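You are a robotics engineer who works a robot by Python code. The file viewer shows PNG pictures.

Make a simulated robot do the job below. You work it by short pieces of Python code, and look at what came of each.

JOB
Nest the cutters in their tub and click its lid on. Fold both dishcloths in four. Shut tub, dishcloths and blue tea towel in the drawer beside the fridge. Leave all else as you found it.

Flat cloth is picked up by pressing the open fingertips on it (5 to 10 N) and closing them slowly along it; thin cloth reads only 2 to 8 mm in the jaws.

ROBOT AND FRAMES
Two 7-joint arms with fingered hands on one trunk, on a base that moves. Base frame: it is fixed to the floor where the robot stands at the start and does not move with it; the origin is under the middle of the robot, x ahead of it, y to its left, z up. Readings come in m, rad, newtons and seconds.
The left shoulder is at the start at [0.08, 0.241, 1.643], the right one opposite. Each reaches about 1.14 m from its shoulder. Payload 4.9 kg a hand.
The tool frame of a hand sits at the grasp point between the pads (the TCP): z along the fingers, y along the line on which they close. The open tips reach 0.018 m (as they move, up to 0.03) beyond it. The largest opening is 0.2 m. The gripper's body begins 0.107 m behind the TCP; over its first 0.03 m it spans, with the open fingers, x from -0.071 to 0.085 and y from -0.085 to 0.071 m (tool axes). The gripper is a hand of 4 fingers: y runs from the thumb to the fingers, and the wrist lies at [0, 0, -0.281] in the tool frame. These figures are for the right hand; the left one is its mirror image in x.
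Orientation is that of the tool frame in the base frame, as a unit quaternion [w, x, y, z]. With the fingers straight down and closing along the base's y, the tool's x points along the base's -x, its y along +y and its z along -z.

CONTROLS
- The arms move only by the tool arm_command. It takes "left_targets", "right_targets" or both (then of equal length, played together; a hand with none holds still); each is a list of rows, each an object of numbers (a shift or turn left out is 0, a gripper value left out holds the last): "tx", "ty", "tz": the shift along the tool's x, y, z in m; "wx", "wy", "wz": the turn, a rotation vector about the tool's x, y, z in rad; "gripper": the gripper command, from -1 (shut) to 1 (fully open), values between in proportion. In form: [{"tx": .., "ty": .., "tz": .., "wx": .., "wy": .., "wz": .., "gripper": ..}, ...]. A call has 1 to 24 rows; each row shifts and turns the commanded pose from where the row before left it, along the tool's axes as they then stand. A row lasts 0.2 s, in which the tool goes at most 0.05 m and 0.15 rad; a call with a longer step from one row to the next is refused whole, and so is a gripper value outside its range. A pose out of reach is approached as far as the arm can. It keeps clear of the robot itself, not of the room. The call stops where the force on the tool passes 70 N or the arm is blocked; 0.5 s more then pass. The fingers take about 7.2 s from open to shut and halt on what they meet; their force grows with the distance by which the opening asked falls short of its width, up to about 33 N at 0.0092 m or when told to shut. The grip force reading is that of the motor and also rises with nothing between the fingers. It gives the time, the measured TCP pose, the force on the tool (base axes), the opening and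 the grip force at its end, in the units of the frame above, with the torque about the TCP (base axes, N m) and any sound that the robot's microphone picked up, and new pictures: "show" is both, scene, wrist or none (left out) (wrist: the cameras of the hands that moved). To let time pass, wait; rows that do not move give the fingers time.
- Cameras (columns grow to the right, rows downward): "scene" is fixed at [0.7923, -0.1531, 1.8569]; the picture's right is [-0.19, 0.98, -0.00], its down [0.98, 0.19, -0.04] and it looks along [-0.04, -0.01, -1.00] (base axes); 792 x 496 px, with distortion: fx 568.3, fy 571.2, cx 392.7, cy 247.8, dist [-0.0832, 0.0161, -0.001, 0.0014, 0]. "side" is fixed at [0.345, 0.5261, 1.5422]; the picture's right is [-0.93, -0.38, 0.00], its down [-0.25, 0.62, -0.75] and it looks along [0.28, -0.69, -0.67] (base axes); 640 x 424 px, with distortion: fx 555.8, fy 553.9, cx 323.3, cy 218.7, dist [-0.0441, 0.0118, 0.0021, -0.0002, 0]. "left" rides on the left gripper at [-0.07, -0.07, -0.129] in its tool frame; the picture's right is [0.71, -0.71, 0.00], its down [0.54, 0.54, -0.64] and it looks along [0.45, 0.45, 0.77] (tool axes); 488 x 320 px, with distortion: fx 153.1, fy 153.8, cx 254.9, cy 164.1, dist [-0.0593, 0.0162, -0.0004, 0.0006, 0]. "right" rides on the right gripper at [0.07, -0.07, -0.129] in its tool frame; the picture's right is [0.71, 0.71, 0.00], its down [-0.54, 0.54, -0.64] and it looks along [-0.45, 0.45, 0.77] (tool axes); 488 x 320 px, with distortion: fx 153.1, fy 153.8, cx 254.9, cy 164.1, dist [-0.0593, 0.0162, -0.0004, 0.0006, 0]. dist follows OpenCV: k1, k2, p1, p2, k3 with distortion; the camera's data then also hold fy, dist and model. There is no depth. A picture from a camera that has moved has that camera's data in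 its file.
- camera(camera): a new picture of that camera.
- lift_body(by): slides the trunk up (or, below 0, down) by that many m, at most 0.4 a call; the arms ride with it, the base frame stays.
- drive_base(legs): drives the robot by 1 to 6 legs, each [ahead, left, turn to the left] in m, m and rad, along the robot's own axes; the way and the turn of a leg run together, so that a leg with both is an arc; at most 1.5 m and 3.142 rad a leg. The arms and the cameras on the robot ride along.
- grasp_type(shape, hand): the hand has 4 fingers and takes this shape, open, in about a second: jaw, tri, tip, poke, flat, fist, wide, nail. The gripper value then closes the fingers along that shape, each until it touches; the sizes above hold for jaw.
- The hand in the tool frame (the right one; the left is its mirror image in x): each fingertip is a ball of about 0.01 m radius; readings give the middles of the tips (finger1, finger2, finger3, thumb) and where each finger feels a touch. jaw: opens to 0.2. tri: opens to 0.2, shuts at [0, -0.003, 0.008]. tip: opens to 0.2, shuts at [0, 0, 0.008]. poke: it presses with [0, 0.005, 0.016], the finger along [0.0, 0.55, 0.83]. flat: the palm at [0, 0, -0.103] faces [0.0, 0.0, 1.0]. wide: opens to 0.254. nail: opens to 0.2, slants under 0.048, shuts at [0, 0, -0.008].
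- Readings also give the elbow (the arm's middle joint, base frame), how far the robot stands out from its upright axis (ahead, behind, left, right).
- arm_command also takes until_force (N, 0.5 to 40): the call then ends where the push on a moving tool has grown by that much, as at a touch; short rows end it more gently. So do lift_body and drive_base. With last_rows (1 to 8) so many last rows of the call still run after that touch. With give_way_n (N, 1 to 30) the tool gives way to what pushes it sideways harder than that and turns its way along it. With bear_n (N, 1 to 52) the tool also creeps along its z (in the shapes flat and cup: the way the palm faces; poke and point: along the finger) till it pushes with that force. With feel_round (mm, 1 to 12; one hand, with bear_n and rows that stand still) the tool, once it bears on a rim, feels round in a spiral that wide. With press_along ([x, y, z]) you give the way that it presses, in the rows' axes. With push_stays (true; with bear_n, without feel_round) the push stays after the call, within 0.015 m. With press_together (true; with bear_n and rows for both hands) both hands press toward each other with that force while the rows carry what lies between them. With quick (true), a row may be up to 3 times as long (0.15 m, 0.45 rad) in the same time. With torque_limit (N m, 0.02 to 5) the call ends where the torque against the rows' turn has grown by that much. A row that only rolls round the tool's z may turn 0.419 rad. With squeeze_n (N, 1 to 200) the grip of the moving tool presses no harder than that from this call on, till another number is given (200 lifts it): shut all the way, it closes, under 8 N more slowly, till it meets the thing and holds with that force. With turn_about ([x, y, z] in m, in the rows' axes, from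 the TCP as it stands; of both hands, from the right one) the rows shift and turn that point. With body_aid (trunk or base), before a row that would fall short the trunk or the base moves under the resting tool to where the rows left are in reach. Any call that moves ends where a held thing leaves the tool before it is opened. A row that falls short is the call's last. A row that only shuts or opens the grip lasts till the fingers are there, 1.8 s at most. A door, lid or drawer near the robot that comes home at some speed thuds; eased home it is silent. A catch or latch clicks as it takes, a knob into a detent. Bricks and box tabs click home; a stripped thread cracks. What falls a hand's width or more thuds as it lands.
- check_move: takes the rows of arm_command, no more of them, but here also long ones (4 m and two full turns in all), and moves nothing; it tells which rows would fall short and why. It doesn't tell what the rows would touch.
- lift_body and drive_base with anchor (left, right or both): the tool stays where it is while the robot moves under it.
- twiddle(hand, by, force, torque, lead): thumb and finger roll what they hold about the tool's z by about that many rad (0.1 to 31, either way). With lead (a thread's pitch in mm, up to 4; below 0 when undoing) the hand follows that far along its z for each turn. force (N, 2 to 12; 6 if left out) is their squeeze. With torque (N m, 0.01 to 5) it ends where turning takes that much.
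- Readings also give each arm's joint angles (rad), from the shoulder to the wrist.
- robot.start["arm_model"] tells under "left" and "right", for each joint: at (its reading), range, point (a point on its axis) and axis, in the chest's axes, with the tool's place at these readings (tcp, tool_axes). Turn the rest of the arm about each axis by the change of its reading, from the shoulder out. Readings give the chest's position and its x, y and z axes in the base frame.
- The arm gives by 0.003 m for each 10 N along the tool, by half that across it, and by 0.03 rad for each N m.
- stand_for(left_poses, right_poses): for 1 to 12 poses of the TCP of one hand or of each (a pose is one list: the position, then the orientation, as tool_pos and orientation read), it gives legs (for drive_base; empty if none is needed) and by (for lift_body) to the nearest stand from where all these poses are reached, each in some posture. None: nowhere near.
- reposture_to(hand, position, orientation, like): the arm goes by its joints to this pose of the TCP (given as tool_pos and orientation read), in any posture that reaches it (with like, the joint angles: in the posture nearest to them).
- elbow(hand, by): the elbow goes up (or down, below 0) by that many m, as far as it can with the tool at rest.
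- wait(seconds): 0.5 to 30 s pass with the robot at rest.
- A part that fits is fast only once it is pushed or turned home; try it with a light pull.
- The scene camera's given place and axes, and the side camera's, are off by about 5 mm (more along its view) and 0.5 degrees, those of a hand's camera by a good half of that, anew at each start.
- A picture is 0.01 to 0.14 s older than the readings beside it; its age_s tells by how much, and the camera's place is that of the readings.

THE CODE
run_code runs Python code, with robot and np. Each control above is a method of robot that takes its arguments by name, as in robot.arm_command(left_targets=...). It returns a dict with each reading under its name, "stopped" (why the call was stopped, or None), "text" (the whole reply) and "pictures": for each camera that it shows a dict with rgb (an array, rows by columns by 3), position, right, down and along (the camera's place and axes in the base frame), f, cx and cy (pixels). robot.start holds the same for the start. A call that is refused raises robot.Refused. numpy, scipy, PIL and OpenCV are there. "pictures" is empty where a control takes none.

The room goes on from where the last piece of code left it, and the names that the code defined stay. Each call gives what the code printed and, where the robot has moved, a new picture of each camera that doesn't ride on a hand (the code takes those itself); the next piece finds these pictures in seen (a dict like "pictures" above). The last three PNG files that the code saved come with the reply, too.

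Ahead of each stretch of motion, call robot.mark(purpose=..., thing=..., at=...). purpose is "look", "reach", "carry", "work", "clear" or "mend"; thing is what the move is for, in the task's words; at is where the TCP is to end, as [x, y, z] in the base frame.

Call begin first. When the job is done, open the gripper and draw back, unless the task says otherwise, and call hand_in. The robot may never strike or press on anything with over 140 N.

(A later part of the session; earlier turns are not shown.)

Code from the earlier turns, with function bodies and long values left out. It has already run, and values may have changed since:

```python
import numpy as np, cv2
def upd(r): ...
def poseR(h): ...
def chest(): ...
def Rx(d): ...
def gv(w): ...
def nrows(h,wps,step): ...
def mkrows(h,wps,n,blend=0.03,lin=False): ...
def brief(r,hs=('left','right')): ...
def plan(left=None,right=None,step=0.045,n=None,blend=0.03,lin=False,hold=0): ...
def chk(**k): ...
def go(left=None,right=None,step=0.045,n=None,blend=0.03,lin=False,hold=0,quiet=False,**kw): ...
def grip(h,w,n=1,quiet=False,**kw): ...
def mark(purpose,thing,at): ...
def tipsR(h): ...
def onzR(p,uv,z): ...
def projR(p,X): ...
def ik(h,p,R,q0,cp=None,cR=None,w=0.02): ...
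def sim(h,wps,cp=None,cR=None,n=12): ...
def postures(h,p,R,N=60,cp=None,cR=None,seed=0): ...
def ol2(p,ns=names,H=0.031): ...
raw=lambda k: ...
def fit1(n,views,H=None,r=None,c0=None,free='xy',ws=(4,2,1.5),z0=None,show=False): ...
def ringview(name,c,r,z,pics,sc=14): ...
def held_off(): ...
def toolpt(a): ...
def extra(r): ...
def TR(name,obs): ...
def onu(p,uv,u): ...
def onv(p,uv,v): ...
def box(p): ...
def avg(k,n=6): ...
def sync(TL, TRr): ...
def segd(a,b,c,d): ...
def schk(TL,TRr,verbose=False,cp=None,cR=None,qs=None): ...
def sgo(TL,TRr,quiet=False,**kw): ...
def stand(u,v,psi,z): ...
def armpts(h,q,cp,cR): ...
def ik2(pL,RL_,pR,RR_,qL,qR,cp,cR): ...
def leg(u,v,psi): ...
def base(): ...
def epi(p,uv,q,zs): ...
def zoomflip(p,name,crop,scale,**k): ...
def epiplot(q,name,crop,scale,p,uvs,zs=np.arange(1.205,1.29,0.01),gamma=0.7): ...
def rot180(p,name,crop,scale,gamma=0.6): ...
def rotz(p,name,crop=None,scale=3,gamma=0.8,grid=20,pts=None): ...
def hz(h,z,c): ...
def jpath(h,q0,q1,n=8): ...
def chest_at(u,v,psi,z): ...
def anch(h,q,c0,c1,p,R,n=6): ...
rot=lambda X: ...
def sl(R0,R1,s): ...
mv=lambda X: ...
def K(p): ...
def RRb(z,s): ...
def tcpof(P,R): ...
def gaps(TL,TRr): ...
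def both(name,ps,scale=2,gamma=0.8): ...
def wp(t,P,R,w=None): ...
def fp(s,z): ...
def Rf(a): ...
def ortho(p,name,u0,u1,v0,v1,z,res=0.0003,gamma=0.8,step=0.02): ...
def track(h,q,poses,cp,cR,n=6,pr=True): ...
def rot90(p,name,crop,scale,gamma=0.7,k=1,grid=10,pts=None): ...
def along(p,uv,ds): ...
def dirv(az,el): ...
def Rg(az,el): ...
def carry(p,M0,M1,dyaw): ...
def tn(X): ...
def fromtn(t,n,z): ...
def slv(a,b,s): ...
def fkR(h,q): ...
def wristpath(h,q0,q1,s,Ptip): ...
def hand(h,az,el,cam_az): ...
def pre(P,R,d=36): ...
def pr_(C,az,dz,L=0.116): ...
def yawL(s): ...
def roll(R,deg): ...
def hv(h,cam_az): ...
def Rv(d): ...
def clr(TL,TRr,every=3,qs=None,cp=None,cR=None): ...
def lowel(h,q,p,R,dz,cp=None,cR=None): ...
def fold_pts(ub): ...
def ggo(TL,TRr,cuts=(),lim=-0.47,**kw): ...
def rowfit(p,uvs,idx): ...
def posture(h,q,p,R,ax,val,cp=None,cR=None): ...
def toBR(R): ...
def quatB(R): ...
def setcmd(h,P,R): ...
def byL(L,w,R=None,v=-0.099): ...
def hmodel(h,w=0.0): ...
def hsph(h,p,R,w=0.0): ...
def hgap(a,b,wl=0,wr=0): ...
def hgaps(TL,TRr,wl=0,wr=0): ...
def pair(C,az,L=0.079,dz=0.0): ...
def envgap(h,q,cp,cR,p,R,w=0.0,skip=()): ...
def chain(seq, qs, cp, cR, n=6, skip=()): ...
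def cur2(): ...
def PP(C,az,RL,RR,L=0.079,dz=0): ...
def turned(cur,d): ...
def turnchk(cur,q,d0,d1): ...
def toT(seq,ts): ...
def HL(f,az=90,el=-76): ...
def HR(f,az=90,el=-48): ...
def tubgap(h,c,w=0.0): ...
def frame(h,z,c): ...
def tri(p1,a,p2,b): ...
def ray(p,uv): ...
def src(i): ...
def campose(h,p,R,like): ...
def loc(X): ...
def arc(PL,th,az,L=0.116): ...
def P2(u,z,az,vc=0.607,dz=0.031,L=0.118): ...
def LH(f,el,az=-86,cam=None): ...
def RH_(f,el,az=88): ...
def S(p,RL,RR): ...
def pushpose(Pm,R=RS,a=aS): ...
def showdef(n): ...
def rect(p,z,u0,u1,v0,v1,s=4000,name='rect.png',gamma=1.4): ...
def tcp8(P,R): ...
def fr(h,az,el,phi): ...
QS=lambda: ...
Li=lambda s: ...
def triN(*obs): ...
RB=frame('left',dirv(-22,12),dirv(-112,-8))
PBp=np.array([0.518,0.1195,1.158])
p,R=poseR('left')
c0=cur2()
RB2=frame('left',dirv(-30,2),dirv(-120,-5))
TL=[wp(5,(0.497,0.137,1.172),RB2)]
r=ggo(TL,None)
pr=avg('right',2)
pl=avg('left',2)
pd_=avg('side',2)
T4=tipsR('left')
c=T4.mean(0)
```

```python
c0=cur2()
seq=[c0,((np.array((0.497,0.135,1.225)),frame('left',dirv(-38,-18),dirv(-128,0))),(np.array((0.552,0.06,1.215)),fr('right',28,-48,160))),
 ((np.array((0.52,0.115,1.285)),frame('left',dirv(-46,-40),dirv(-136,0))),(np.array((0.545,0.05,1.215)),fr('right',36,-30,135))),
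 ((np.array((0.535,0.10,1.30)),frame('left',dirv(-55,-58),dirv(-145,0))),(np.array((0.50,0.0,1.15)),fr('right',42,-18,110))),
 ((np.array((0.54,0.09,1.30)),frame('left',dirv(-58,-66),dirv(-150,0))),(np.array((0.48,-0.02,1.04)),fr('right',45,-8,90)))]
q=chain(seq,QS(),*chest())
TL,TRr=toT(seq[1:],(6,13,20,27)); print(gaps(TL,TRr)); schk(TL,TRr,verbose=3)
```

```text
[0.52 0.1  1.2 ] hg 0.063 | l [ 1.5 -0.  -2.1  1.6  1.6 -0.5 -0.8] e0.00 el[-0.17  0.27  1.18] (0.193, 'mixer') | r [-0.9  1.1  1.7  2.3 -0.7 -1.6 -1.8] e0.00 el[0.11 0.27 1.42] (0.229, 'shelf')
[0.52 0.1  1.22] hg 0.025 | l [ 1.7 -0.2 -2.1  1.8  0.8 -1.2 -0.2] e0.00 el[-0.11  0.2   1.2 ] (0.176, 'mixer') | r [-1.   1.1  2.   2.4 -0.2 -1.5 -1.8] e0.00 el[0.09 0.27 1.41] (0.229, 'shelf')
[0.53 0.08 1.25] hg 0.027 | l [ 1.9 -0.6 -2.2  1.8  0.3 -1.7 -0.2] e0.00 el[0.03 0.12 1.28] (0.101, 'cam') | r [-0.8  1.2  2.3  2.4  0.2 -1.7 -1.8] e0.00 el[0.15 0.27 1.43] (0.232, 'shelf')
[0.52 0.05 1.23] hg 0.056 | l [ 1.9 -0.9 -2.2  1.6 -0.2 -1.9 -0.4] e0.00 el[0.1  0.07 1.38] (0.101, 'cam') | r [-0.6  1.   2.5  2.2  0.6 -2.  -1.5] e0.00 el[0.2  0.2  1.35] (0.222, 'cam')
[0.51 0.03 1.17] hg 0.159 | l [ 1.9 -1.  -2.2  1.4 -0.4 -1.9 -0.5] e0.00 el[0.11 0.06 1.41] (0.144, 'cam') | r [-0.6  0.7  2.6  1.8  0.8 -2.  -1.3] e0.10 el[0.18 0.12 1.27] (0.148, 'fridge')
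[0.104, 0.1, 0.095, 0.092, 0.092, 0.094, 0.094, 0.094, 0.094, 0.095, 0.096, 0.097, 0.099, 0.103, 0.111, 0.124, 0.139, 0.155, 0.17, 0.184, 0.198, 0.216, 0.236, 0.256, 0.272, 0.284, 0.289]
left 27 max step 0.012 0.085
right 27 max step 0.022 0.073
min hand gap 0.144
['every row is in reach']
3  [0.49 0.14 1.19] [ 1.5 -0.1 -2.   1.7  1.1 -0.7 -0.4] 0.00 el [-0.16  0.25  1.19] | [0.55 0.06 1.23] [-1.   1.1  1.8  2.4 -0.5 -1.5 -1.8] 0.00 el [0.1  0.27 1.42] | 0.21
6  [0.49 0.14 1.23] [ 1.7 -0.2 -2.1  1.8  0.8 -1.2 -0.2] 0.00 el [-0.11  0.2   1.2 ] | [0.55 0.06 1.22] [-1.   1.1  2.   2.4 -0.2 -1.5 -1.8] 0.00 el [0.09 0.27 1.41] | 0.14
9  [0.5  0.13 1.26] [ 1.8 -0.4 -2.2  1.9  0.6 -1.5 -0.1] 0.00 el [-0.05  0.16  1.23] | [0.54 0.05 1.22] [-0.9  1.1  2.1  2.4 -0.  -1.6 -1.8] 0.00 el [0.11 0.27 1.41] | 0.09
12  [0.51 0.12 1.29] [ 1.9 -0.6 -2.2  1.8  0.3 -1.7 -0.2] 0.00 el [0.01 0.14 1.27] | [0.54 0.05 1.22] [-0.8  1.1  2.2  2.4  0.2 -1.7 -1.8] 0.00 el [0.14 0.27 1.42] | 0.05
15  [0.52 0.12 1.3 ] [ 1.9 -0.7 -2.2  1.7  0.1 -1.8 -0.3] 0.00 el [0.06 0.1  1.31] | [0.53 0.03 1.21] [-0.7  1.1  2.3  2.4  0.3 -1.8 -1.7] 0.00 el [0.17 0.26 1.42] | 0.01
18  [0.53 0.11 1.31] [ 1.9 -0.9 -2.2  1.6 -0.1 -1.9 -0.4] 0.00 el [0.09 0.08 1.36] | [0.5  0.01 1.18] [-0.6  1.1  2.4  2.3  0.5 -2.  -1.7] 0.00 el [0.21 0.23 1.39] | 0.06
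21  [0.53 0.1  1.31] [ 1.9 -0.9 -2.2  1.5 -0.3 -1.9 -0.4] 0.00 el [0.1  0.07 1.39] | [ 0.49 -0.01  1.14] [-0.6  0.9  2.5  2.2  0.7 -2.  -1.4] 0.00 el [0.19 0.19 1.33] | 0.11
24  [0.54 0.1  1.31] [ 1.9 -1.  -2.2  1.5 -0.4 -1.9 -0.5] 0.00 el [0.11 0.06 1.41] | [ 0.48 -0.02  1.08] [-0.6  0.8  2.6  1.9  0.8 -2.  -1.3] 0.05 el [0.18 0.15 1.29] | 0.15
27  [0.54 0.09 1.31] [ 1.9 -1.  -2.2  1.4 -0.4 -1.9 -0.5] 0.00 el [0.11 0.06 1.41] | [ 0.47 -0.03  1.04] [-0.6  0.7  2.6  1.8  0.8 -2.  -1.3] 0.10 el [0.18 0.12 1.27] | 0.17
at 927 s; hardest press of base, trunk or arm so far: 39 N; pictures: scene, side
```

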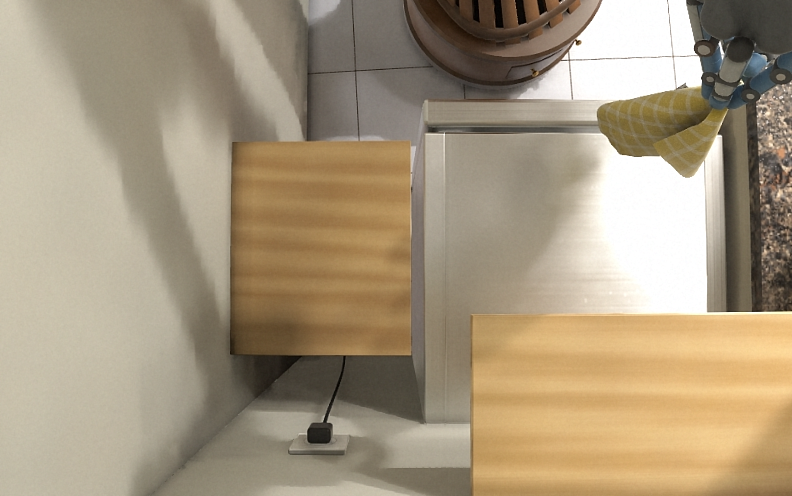

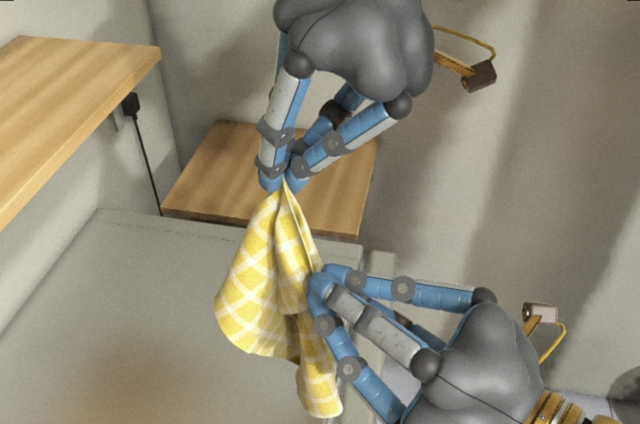

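```python
mark('work','yellow dishcloth',poseR('right')[0])
r=upd(robot.elbow(hand='right',by=-0.22)); brief(r); print(QS())
c0=cur2(); seq[0]=c0
q=chain(seq,QS(),*chest())
```

```text
t=930.5 stopped: None {}
  left pos [0.4873 0.1419 1.1712] F [2.2 0.1 1. ] w 0.0 gf 22.3 elb [-0.175  0.273  1.184] {}
  right pos [0.5461 0.0668 1.2431] F [-0.4  0.7 -0.4] w 0.0 gf 22.4 elb [0.131 0.013 1.209] {}
{'left': array([ 1.464,  0.012, -2.072,  1.625,  1.571, -0.522, -0.845]), 'right': array([-0.759,  0.293,  1.11 ,  2.342, -0.213, -2.005, -0.963])}
[0.52 0.1  1.2 ] hg 0.063 | l [ 1.5 -0.  -2.1  1.6  1.6 -0.5 -0.8] e0.00 el[-0.17  0.27  1.18] (0.193, 'mixer') | r [-0.8  0.3  1.1  2.3 -0.2 -2.  -1. ] e0.00 el[0.13 0.02 1.21] (0.229, 'shelf')
[0.52 0.1  1.22] hg 0.025 | l [ 1.7 -0.2 -2.1  1.8  0.8 -1.2 -0.2] e0.00 el[-0.11  0.2   1.2 ] (0.176, 'mixer') | r [-0.8 -0.2  1.1  2.4  0.2 -1.6 -0.4] e0.00 el[ 0.09 -0.21  1.19] (0.229, 'shelf')
[0.53 0.08 1.25] hg 0.027 | l [ 1.9 -0.6 -2.2  1.8  0.3 -1.7 -0.2] e0.00 el[0.03 0.12 1.28] (0.101, 'cam') | r [-0.5 -0.5  0.8  2.4  0.4 -0.9 -0. ] e0.00 el[ 0.01 -0.31  1.23] (0.207, 'wall')
[0.52 0.05 1.23] hg 0.056 | l [ 1.9 -0.9 -2.2  1.6 -0.2 -1.9 -0.4] e0.00 el[0.1  0.07 1.38] (0.101, 'cam') | r [-0.5 -0.8  0.6  2.2  0.9 -0.3  0. ] e0.00 el[-0.05 -0.41  1.3 ] (0.109, 'wall')
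[0.51 0.03 1.17] hg 0.159 | l [ 1.9 -1.  -2.2  1.4 -0.4 -1.9 -0.5] e0.00 el[0.12 0.06 1.41] (0.144, 'cam') | r [-1.  -1.   0.5  1.8  0.9  0.5  0.4] e0.00 el[ 0.09 -0.48  1.35] (0.039, 'wall')
at 931 s; hardest press of base, trunk or arm so far: 39 N; pictures: scene, side
```

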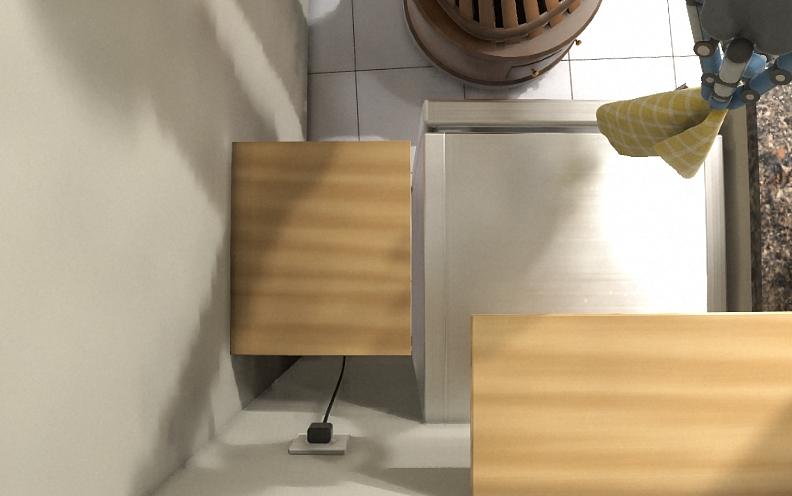

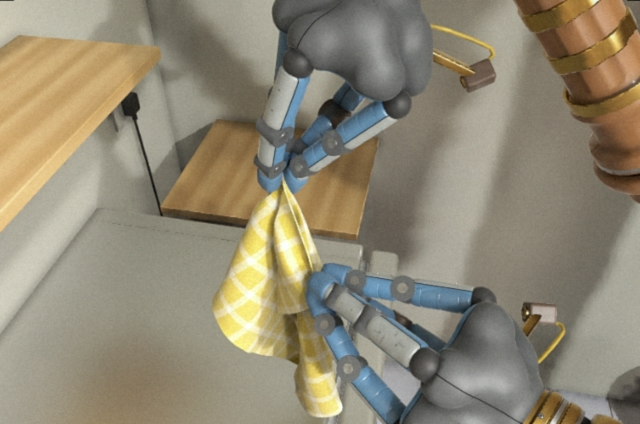

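```python
seq=[c0,((np.array((0.505,0.14,1.225)),frame('left',dirv(-42,-16),dirv(-132,0))),(np.array((0.552,0.06,1.21)),fr('right',27,-48,172))),
 ((np.array((0.53,0.12,1.275)),frame('left',dirv(-54,-36),dirv(-144,0))),(np.array((0.555,0.06,1.205)),fr('right',32,-30,165)))]
q=chain(seq,QS(),*chest())
TL,TRr=toT(seq[1:],(6,12)); print(gaps(TL,TRr),hgaps(TL,TRr))
mark('work','yellow dishcloth',TL[-1][1])
r=ggo(TL,TRr)
print(QS())
pr=avg('right',2); pl=avg('left',2)
rot90(pr,'r.png',(100,0,420,260),3,gamma=0.9,k=2,grid=20)
rot90(pl,'l.png',(130,20,450,260),3,gamma=1.0,k=3,grid=20)
```

```text
[0.52 0.1  1.2 ] hg 0.063 | l [ 1.5 -0.  -2.1  1.6  1.6 -0.5 -0.8] e0.00 el[-0.17  0.27  1.18] (0.193, 'mixer') | r [-0.8  0.3  1.1  2.3 -0.2 -2.  -1. ] e0.00 el[0.13 0.02 1.21] (0.229, 'shelf')
[0.53 0.1  1.22] hg 0.033 | l [ 1.8 -0.3 -2.1  1.8  0.9 -1.2 -0.3] e0.00 el[-0.08  0.19  1.21] (0.158, 'mixer') | r [-0.8 -0.2  1.   2.4  0.2 -1.5 -0.5] e0.00 el[ 0.09 -0.21  1.19] (0.228, 'shelf')
[0.54 0.09 1.24] hg 0.019 | l [ 1.9 -0.7 -2.1  1.7  0.3 -1.8 -0.4] e0.00 el[0.06 0.11 1.31] (0.072, 'cam') | r [-0.6 -0.5  0.8  2.4  0.2 -0.9 -0.4] e0.00 el[ 0.03 -0.32  1.23] (0.199, 'wall')
[0.104, 0.1, 0.095, 0.093, 0.093, 0.094, 0.094, 0.093, 0.093, 0.094, 0.095, 0.096] [0.06, 0.05, 0.04, 0.035, 0.037, 0.041, 0.04, 0.031, 0.024, 0.021, 0.02, 0.02]
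t=935.2 stopped: None {}
  left pos [0.5245 0.1266 1.2825] F [ 1.8 -0.7 -0.6] w 0.0 gf 21.5 elb [0.059 0.089 1.323] {}
  right pos [0.5469 0.0569 1.2113] F [-2.3 -0.4 -0.7] w 0.0 gf 22.2 elb [ 0.037 -0.332  1.235] {}
{'left': array([ 1.826, -0.773, -1.979,  1.705,  0.229, -1.82 , -0.497]), 'right': array([-0.675, -0.548,  0.773,  2.396,  0.187, -0.927, -0.288])}
at 938 s; hardest press of base, trunk or arm so far: 39 N; pictures: scene, side, r.png, l.png
```

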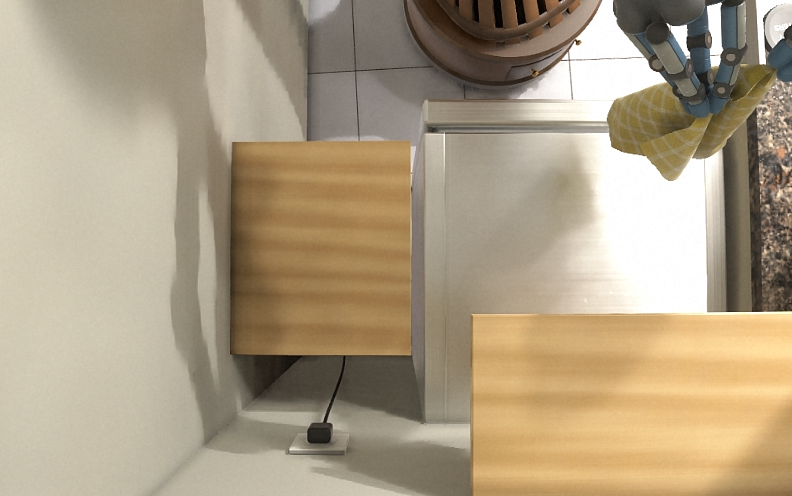

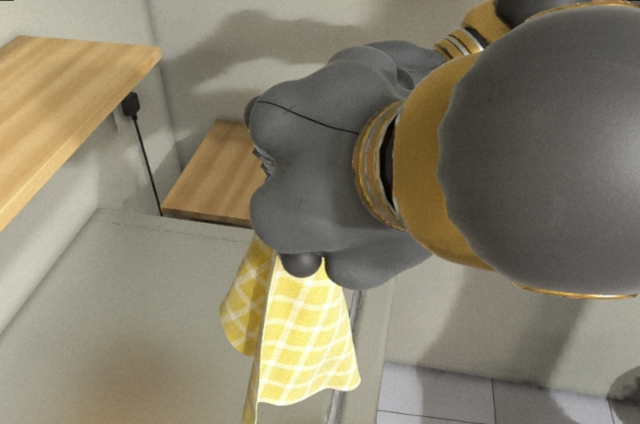

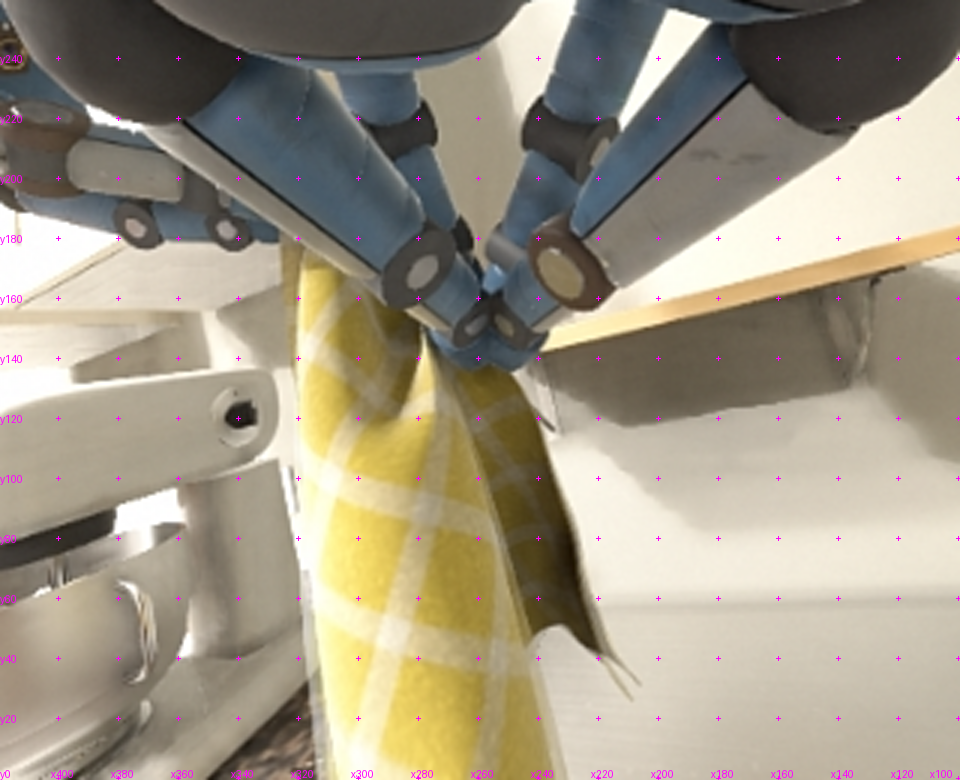

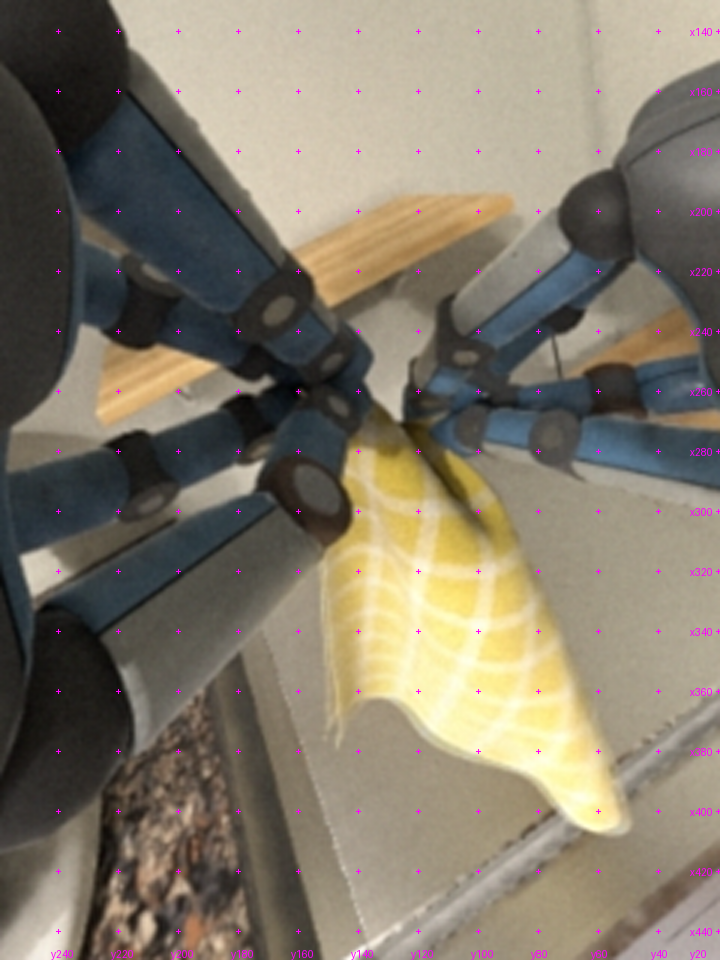

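```python
c0=cur2(); P0,R0=c0[1]
Rr1=fr('right',32,-22,145); Rr2=fr('right',34,-10,100)
seq=[c0,(c0[0],(P0-0.045*R0[:,2]+[0.005,-0.012,-0.02],R0)),(c0[0],(np.array((0.505,-0.015,1.15)),Rr1)),(c0[0],(np.array((0.485,-0.045,1.05)),Rr2))]
q=chain(seq,QS(),*chest())
TL,TRr=toT(seq[1:],(4,10,17)); TRr=[(t,p,R,0.055) for t,p,R,_ in TRr]
print(hgaps(None,TRr,0,0.05)); schk(None,TRr,verbose=4)
```

```text
[0.54 0.09 1.24] hg 0.018 | l [ 1.8 -0.8 -2.   1.7  0.2 -1.8 -0.5] e0.00 el[0.06 0.09 1.33] (0.072, 'cam') | r [-0.7 -0.5  0.8  2.4  0.2 -0.9 -0.3] e0.00 el[ 0.04 -0.33  1.23] (0.187, 'wall')
[0.53 0.07 1.24] hg 0.024 | l [ 1.8 -0.8 -2.   1.7  0.2 -1.8 -0.5] e0.00 el[0.06 0.09 1.33] (0.072, 'cam') | r [-0.6 -0.7  0.7  2.4  0.2 -0.9 -0.3] e0.00 el[ 0.01 -0.37  1.26] (0.148, 'wall')
[0.52 0.05 1.21] hg 0.068 | l [ 1.8 -0.8 -2.   1.7  0.2 -1.8 -0.5] e0.00 el[0.06 0.09 1.33] (0.072, 'cam') | r [-0.4 -0.8  0.5  2.3  0.3 -0.4 -0.1] e0.00 el[-0.08 -0.38  1.29] (0.141, 'wall')
[0.51 0.04 1.16] hg 0.151 | l [ 1.8 -0.8 -2.   1.7  0.2 -1.8 -0.5] e0.00 el[0.06 0.09 1.33] (0.072, 'cam') | r [-0.5 -0.8  0.5  1.9  0.7  0.3  0.3] e0.00 el[-0.04 -0.42  1.31] (0.099, 'wall')
[0.01, 0.019, 0.03, 0.04, 0.05, 0.062, 0.075, 0.09, 0.106, 0.12, 0.136, 0.156, 0.178, 0.196, 0.208, 0.216, 0.219]
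right 17 max step 0.021 0.154
['every row is in reach']
4  [0.52 0.02 1.21] [-0.6 -0.7  0.7  2.4  0.2 -0.9 -0.3] 0.00 el [ 0.01 -0.37  1.26] |
8  [ 0.5  -0.01  1.18] [-0.4 -0.7  0.6  2.4  0.3 -0.6 -0.2] 0.00 el [-0.05 -0.38  1.28] |
12  [ 0.49 -0.03  1.12] [-0.3 -0.8  0.5  2.2  0.4 -0.2 -0. ] 0.00 el [-0.09 -0.38  1.29] |
16  [ 0.48 -0.05  1.06] [-0.5 -0.8  0.5  1.9  0.7  0.2  0.3] 0.00 el [-0.05 -0.42  1.31] |
17  [ 0.48 -0.05  1.05] [-0.5 -0.8  0.5  1.9  0.7  0.3  0.3] 0.00 el [-0.04 -0.42  1.31] |
at 941 s; hardest press of base, trunk or arm so far: 39 N; pictures: scene, side
```

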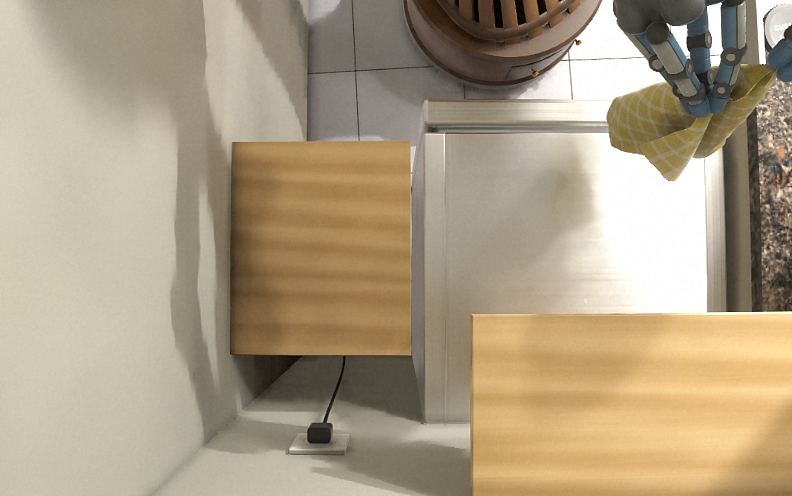

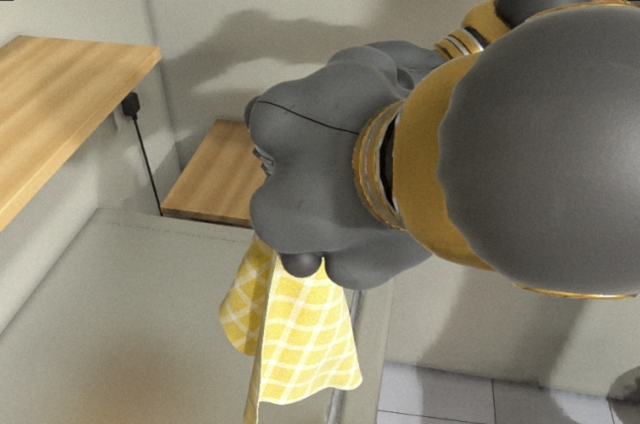

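```python
mark('reach','yellow dishcloth',tcpof((0.485,-0.045,1.05),Rr2))
r=upd(robot.arm_command(right_targets=[dict(gripper=gv(0.024))])); brief(r,['right'])
TL,TRr=toT(seq[1:],(4,11,19)); TRr=[(t,p,R,w) for (t,p,R,_),w in zip(TRr,(0.03,0.055,0.055))]
r=ggo(None,TRr,cuts=(11,))
r=upd(robot.wait(seconds=0.8))
print(QS())
pr=avg('right',3); pl=avg('left',2); ps=avg('scene',2); pd_=avg('side',2)
rot90(pr,'r.png',(90,30,420,250),3,gamma=0.9,k=1,grid=20)
rot90(pl,'l.png',(200,40,440,220),4,gamma=1.0,k=3,grid=20)
```

```text
t=942.8 stopped: None {}
  right pos [0.5468 0.0568 1.2113] F [-2.2 -0.2 -0.5] w 0.0238 gf 0.1 elb [ 0.037 -0.332  1.235] {}
t=948.0 stopped: None {}
  right pos [ 0.4766 -0.0511  1.0523] F [-0.3  0.4  1.6] w 0.054 gf 0.0 elb [-0.041 -0.42   1.311] {}
{'left': array([ 1.827, -0.775, -1.981,  1.702,  0.229, -1.82 , -0.499]), 'right': array([-0.543, -0.857,  0.456,  1.906,  0.705,  0.29 ,  0.304])}
at 949 s; hardest press of base, trunk or arm so far: 39 N; pictures: scene, side, r.png, l.png
```

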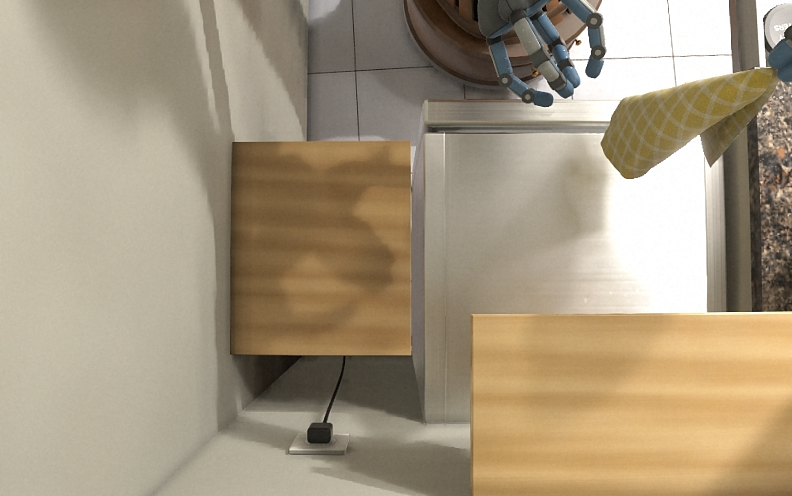

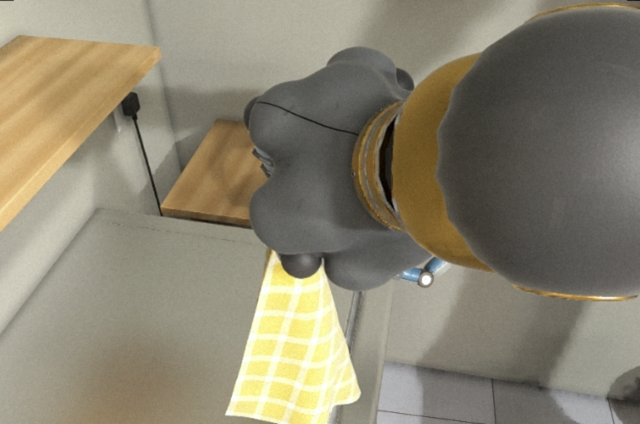

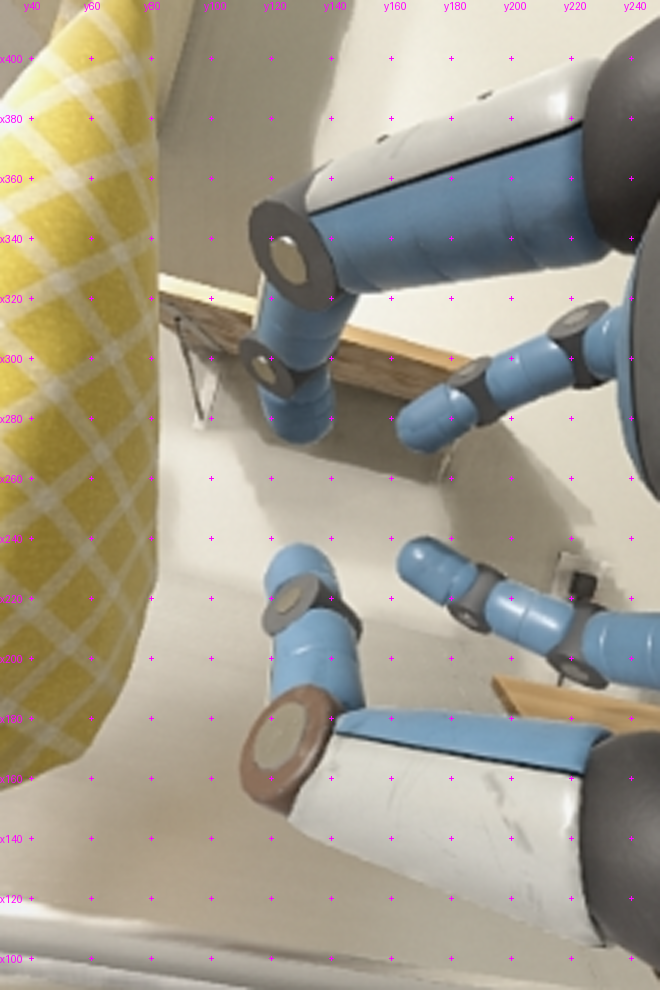

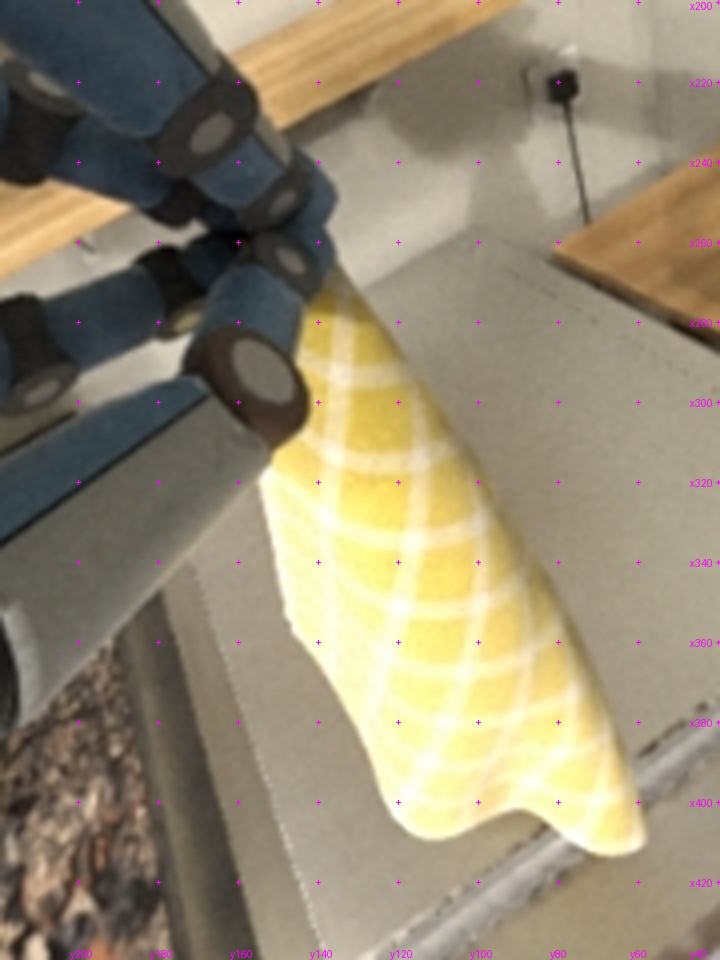

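```python
ps=avg('scene',6); pd_=avg('side',6); pr=avg('right',4)
rot90(ps,'y1.png',(590,50,792,190),6,gamma=0.8,k=0,grid=10)
rot90(pd_,'d.png',(210,240,380,424),5,gamma=1.8,k=0,grid=10)
rot90(pr,'r.png',(90,0,470,110),3,gamma=1.0,k=1,grid=20)
```

```text
at 949 s; hardest press of base, trunk or arm so far: 39 N; pictures: y1.png, d.png, r.png
```

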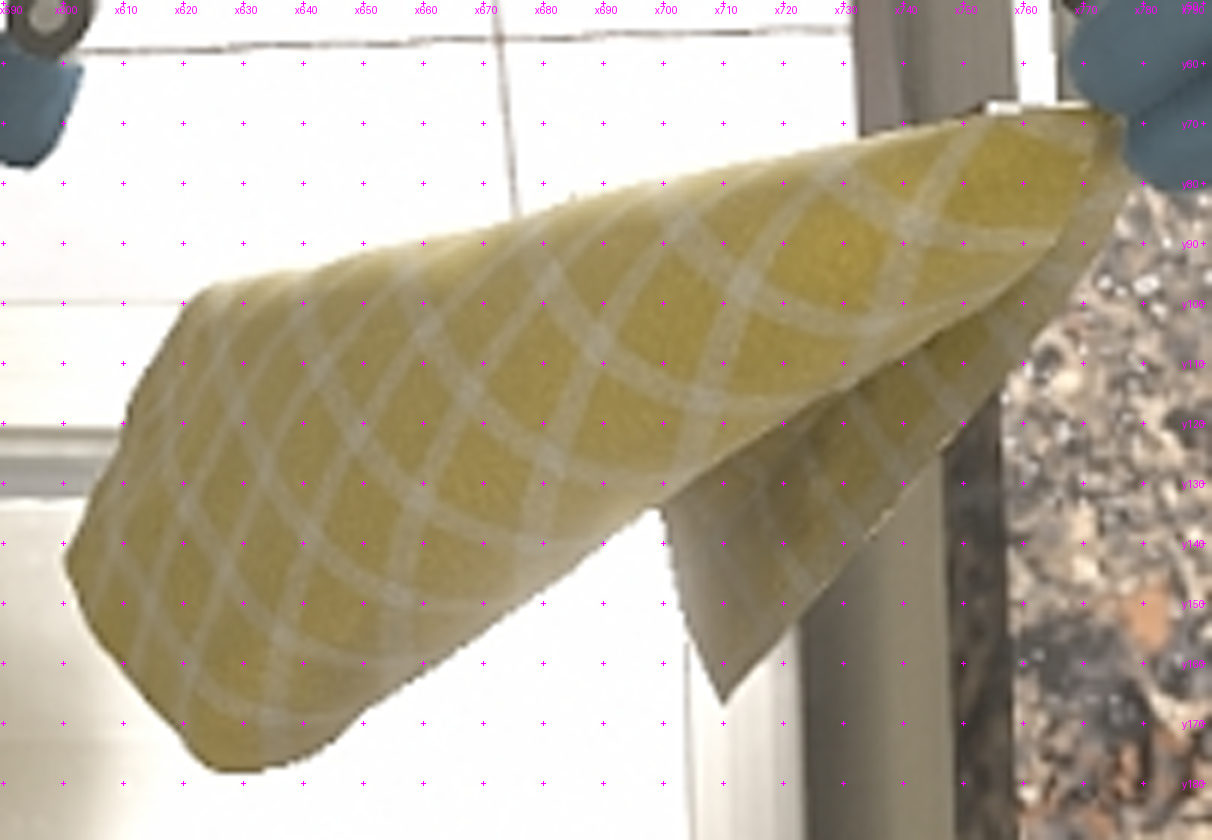

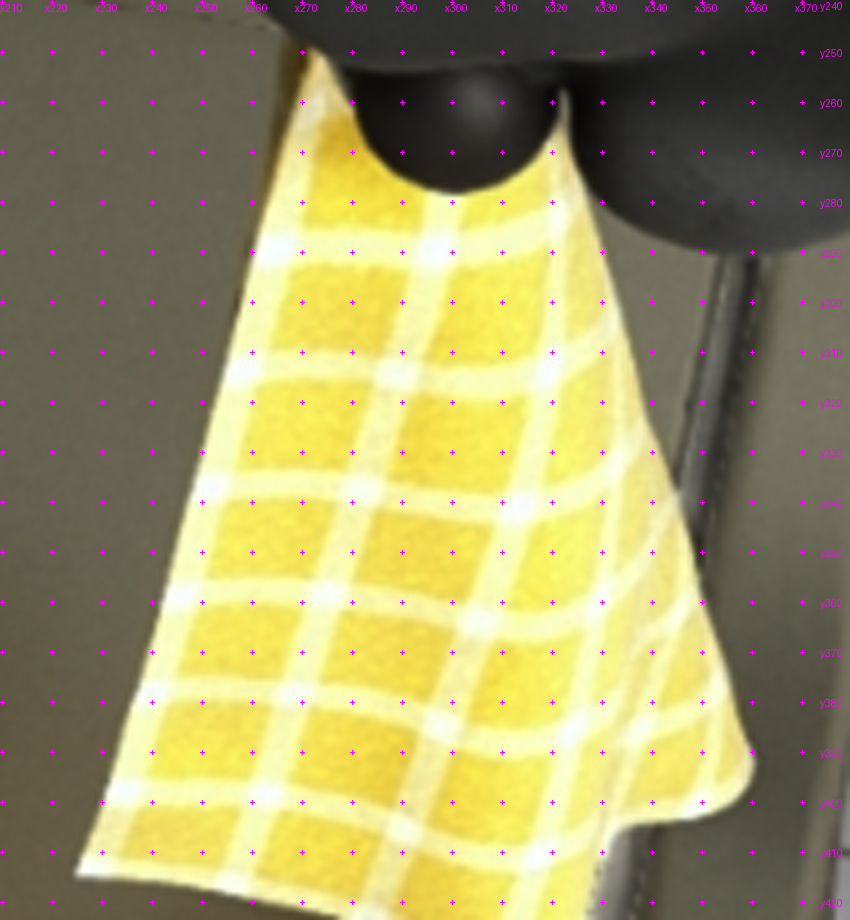

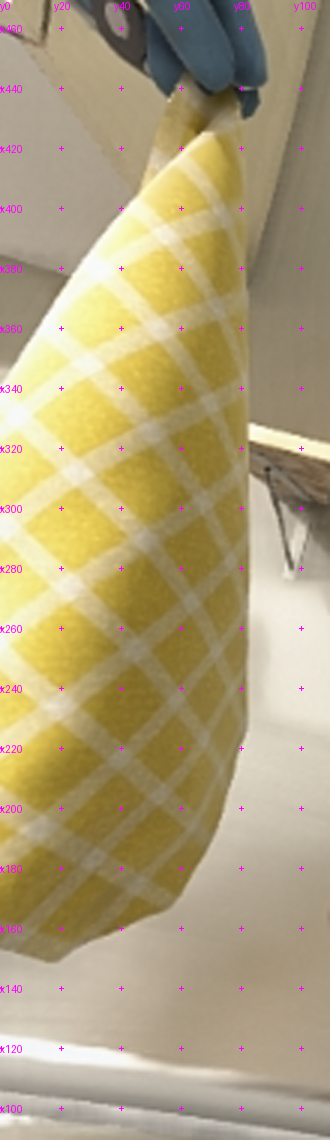

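```python
At,e=triN((ps,(710,167)),(pd_,(225,415))); print('A',At,e, np.linalg.norm(At-tipsR('left').mean(0)))
print('A s1',triN((ps,(725,149)),(pd_,(231,398))))
print('A bottom s1',triN((ps,(703,147)),(pd_,(256,418))))
print('pinch',tipsR('left').mean(0))
c0=cur2(); cp,cR=chest()
def LV(el,az,cam): return hand('left',az,el,cam)
RRa=fr('right',50,-8,90)
seq=[c0,((np.array((0.525,0.10,1.285)),LV(-58,-40,-165)),(np.array((0.485,-0.06,1.04)),fr('right',38,-10,97))),
 ((np.array((0.53,0.08,1.285)),LV(-74,-20,160)),(np.array((0.485,-0.075,1.02)),fr('right',44,-9,93))),
 ((np.array((0.53,0.07,1.285)),LV(-78,0,106)),(np.array((0.49,-0.085,1.01)),RRa)),
 ((np.array((0.53,0.07,1.285)),LV(-78,0,106)),(np.array((0.55,-0.01,1.01)),RRa)),
 ((np.array((0.47,0.09,1.25)),LV(-62,0,95)),(np.array((0.63,0.0,1.08)),fr('right',45,-35,125))),
 ((np.array((0.43,0.10,1.18)),LV(-50,-10,85)),(np.array((0.695,0.10,1.18)),fr('right',40,-68,215)))]
q=chain(seq,QS(),cp,cR)
```

```text
A [0.5935 0.1866 1.0047] [0.0006, 0.0006] 0.2852536927741696
A s1 (array([0.5779, 0.1878, 1.0476]), [0.0031, 0.0031])
A bottom s1 (array([0.5619, 0.1801, 0.9987]), [0.0, 0.0])
pinch [0.5309 0.1198 1.2749]
[0.51 0.04 1.16] hg 0.234 | l [ 1.8 -0.8 -2.   1.7  0.2 -1.8 -0.5] e0.00 el[0.06 0.09 1.33] (0.072, 'cam') | r [-0.6 -0.9  0.5  1.9  0.7  0.3  0.3] e0.00 el[-0.04 -0.42  1.31] (0.098, 'wall')
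[0.5  0.02 1.16] hg 0.236 | l [ 1.9 -0.8 -2.3  1.7 -0.1 -1.8 -0.6] e0.00 el[0.06 0.09 1.33] (0.078, 'cam') | r [-0.7 -0.9  0.5  1.8  0.7  0.4  0.4] e0.00 el[ 0.   -0.46  1.33] (0.063, 'wall')
[0.51 0.   1.15] hg 0.249 | l [ 1.9 -0.9 -2.5  1.5 -0.5 -1.9 -1.3] e0.00 el[0.09 0.06 1.37] (0.178, 'cam') | r [-0.9 -1.   0.5  1.7  0.7  0.5  0.6] e0.00 el[ 0.07 -0.48  1.36] (0.036, 'wall')
[ 0.51 -0.01  1.15] hg 0.264 | l [ 1.9 -0.9 -2.5  1.4 -0.6 -1.9 -2.2] e0.00 el[0.1  0.06 1.39] (0.237, 'cab') | r [-1.1 -1.   0.5  1.6  0.7  0.7  0.8] e0.00 el[ 0.12 -0.49  1.37] (0.028, 'wall')
[0.54 0.03 1.15] hg 0.223 | l [ 1.9 -0.9 -2.5  1.4 -0.6 -1.9 -2.2] e0.00 el[0.1  0.05 1.39] (0.239, 'cab') | r [-1.2 -0.9  0.6  1.6  0.7  0.5  0.7] e0.00 el[ 0.16 -0.45  1.34] (0.033, 'wall')
[0.55 0.04 1.16] hg 0.119 | l [ 1.7 -0.6 -2.5  1.8 -0.4 -1.8 -2.3] e0.00 el[-0.01  0.09  1.28] (0.246, 'cam') | r [-1.2 -1.   1.   1.9  0.5 -0.4  0.5] e0.00 el[ 0.2  -0.47  1.37] (0.049, 'wall')
[0.56 0.1  1.18] hg 0.098 | l [ 1.6 -0.2 -2.4  2.  -0.1 -1.5 -2.3] e0.00 el[-0.11  0.18  1.2 ] (0.24, 'mixer') | r [-1.9 -1.1  1.6  1.8  0.9 -1.3 -0.9] e0.04 el[ 0.4  -0.33  1.42] (0.048, 'wall')
at 949 s; hardest press of base, trunk or arm so far: 39 N; pictures: none, as the robot has not moved
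```

```python
mark('reach','yellow dishcloth',poseR('right')[0])
r=upd(robot.elbow(hand='right',by=-0.10)); brief(r,['right']); print(QS())
c0=cur2()
RRa=fr('right',47,-11,90)
seq=[c0,((np.array((0.527,0.105,1.285)),LV(-58,-42,-168)),(np.array((0.485,-0.055,1.04)),fr('right',38,-10,97))),
 ((np.array((0.53,0.085,1.288)),LV(-75,-22,150)),(np.array((0.483,-0.07,1.025)),fr('right',43,-10,93))),
 ((np.array((0.53,0.07,1.288)),LV(-80,0,82)),(np.array((0.48,-0.08,1.02)),RRa))]
q=chain(seq,QS(),cp,cR)
TL,TRr=toT(seq[1:],(7,16,27)); TRr=[(t,p,R,0.05) for t,p,R,_ in TRr]
schk(TL,TRr,verbose=9)
```

```text
t=952.3 stopped: None {}
  right pos [ 0.4767 -0.0504  1.0523] F [-1.3 -0.7  0. ] w 0.054 gf 0.0 elb [-0.136 -0.262  1.255] {}
{'left': array([ 1.827, -0.775, -1.981,  1.702,  0.227, -1.819, -0.499]), 'right': array([ 0.082, -0.661,  0.368,  1.904, -1.098,  0.426,  1.841])}
[0.51 0.04 1.16] hg 0.233 | l [ 1.8 -0.8 -2.   1.7  0.2 -1.8 -0.5] e0.00 el[0.06 0.09 1.33] (0.072, 'cam') | r [ 0.1 -0.7  0.4  1.9 -1.1  0.4  1.8] e0.00 el[-0.13 -0.26  1.25] (0.155, 'fridge')
[0.51 0.02 1.16] hg 0.236 | l [ 1.9 -0.8 -2.3  1.7 -0.1 -1.9 -0.7] e0.00 el[0.07 0.09 1.33] (0.076, 'cam') | r [-0.  -0.6  0.5  1.8 -1.1  0.5  1.9] e0.00 el[-0.12 -0.28  1.25] (0.147, 'fridge')
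[0.51 0.01 1.16] hg 0.249 | l [ 1.9 -0.9 -2.4  1.5 -0.5 -1.9 -1.5] e0.00 el[0.09 0.06 1.38] (0.168, 'cam') | r [-0.1 -0.6  0.6  1.8 -1.1  0.6  2. ] e0.00 el[-0.1  -0.29  1.25] (0.134, 'fridge')
[ 0.5  -0.    1.15] hg 0.261 | l [ 1.9 -1.  -2.5  1.3 -0.6 -1.9 -2.6] e0.00 el[0.1  0.05 1.4 ] (0.205, 'cab') | r [-0.2 -0.6  0.6  1.7 -1.1  0.7  2. ] e0.00 el[-0.09 -0.31  1.25] (0.131, 'fridge')
left 27 max step 0.004 0.147
right 27 max step 0.003 0.016
min hand gap 0.353
['every row is in reach']
9  [0.52 0.1  1.3 ] [ 1.9 -0.8 -2.3  1.6 -0.2 -1.9 -0.8] 0.00 el [0.08 0.08 1.35] | [ 0.48 -0.07  1.04] [-0.  -0.6  0.5  1.8 -1.1  0.5  1.9] 0.00 el [-0.12 -0.28  1.25] | 0.38
18  [0.53 0.08 1.3 ] [ 1.9 -0.9 -2.5  1.4 -0.5 -1.9 -1.7] 0.00 el [0.1  0.06 1.38] | [ 0.47 -0.08  1.03] [-0.1 -0.6  0.6  1.8 -1.1  0.7  2. ] 0.00 el [-0.1  -0.3   1.25] | 0.40
27  [0.53 0.07 1.3 ] [ 1.9 -1.  -2.5  1.3 -0.6 -1.9 -2.6] 0.00 el [0.1  0.05 1.4 ] | [ 0.47 -0.09  1.02] [-0.2 -0.6  0.6  1.7 -1.1  0.7  2. ] 0.00 el [-0.09 -0.31  1.25] | 0.42
at 952 s; hardest press of base, trunk or arm so far: 39 N; pictures: scene, side
```

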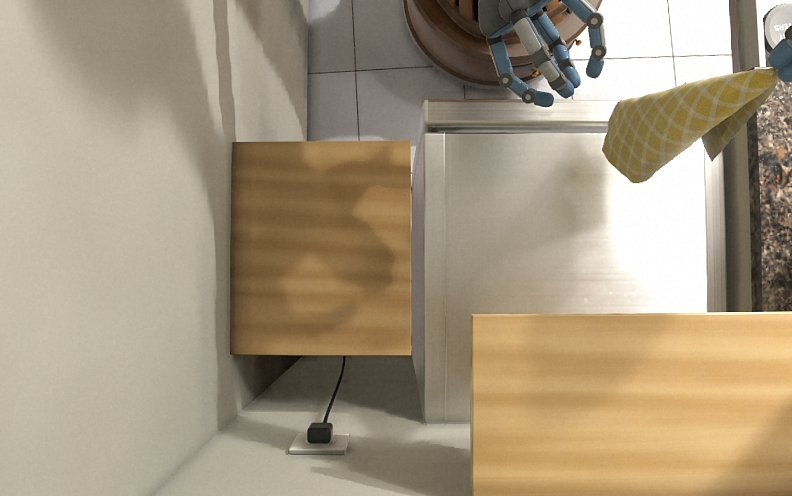

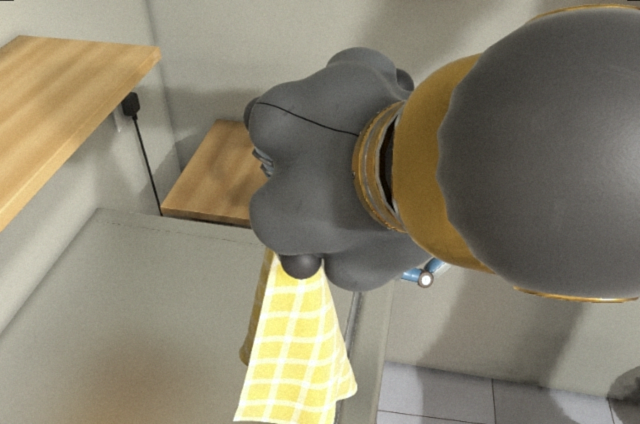

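```python
TL,TRr=toT(seq[1:],(7,17,29)); TRr=[(t,p,R,0.05) for t,p,R,_ in TRr]
mark('work','yellow dishcloth',TL[-1][1])
r=ggo(TL,TRr,cuts=(17,))
r=upd(robot.wait(seconds=1.0))
print(QS())
pr=avg('right',3); pl=avg('left',2); ps=avg('scene',3); pd_=avg('side',3)
rot90(pr,'r.png',(90,0,420,220),3,gamma=0.9,k=1,grid=20)
rot90(ps,'y1.png',(520,20,792,200),4,gamma=0.8,k=0,grid=20)
rot90(pd_,'d.png',(200,120,440,424),3,gamma=1.4,k=0,grid=20)
```

```text
t=959.4 stopped: None {}
  left pos [0.528  0.07   1.2989] F [ 0.3 -0.7 -0.6] w 0.0 gf 22.2 elb [0.093 0.01  1.429] {}
  right pos [ 0.4724 -0.0885  1.0225] F [-1.2  0.4  1.8] w 0.0496 gf 0.1 elb [-0.094 -0.31   1.255] {}
{'left': array([ 1.738, -1.045, -2.224,  1.375, -0.808, -1.833, -2.728]), 'right': array([-0.141, -0.648,  0.627,  1.747, -1.073,  0.709,  2.039])}
at 963 s; hardest press of base, trunk or arm so far: 39 N; pictures: scene, side, r.png, y1.png, d.png
```

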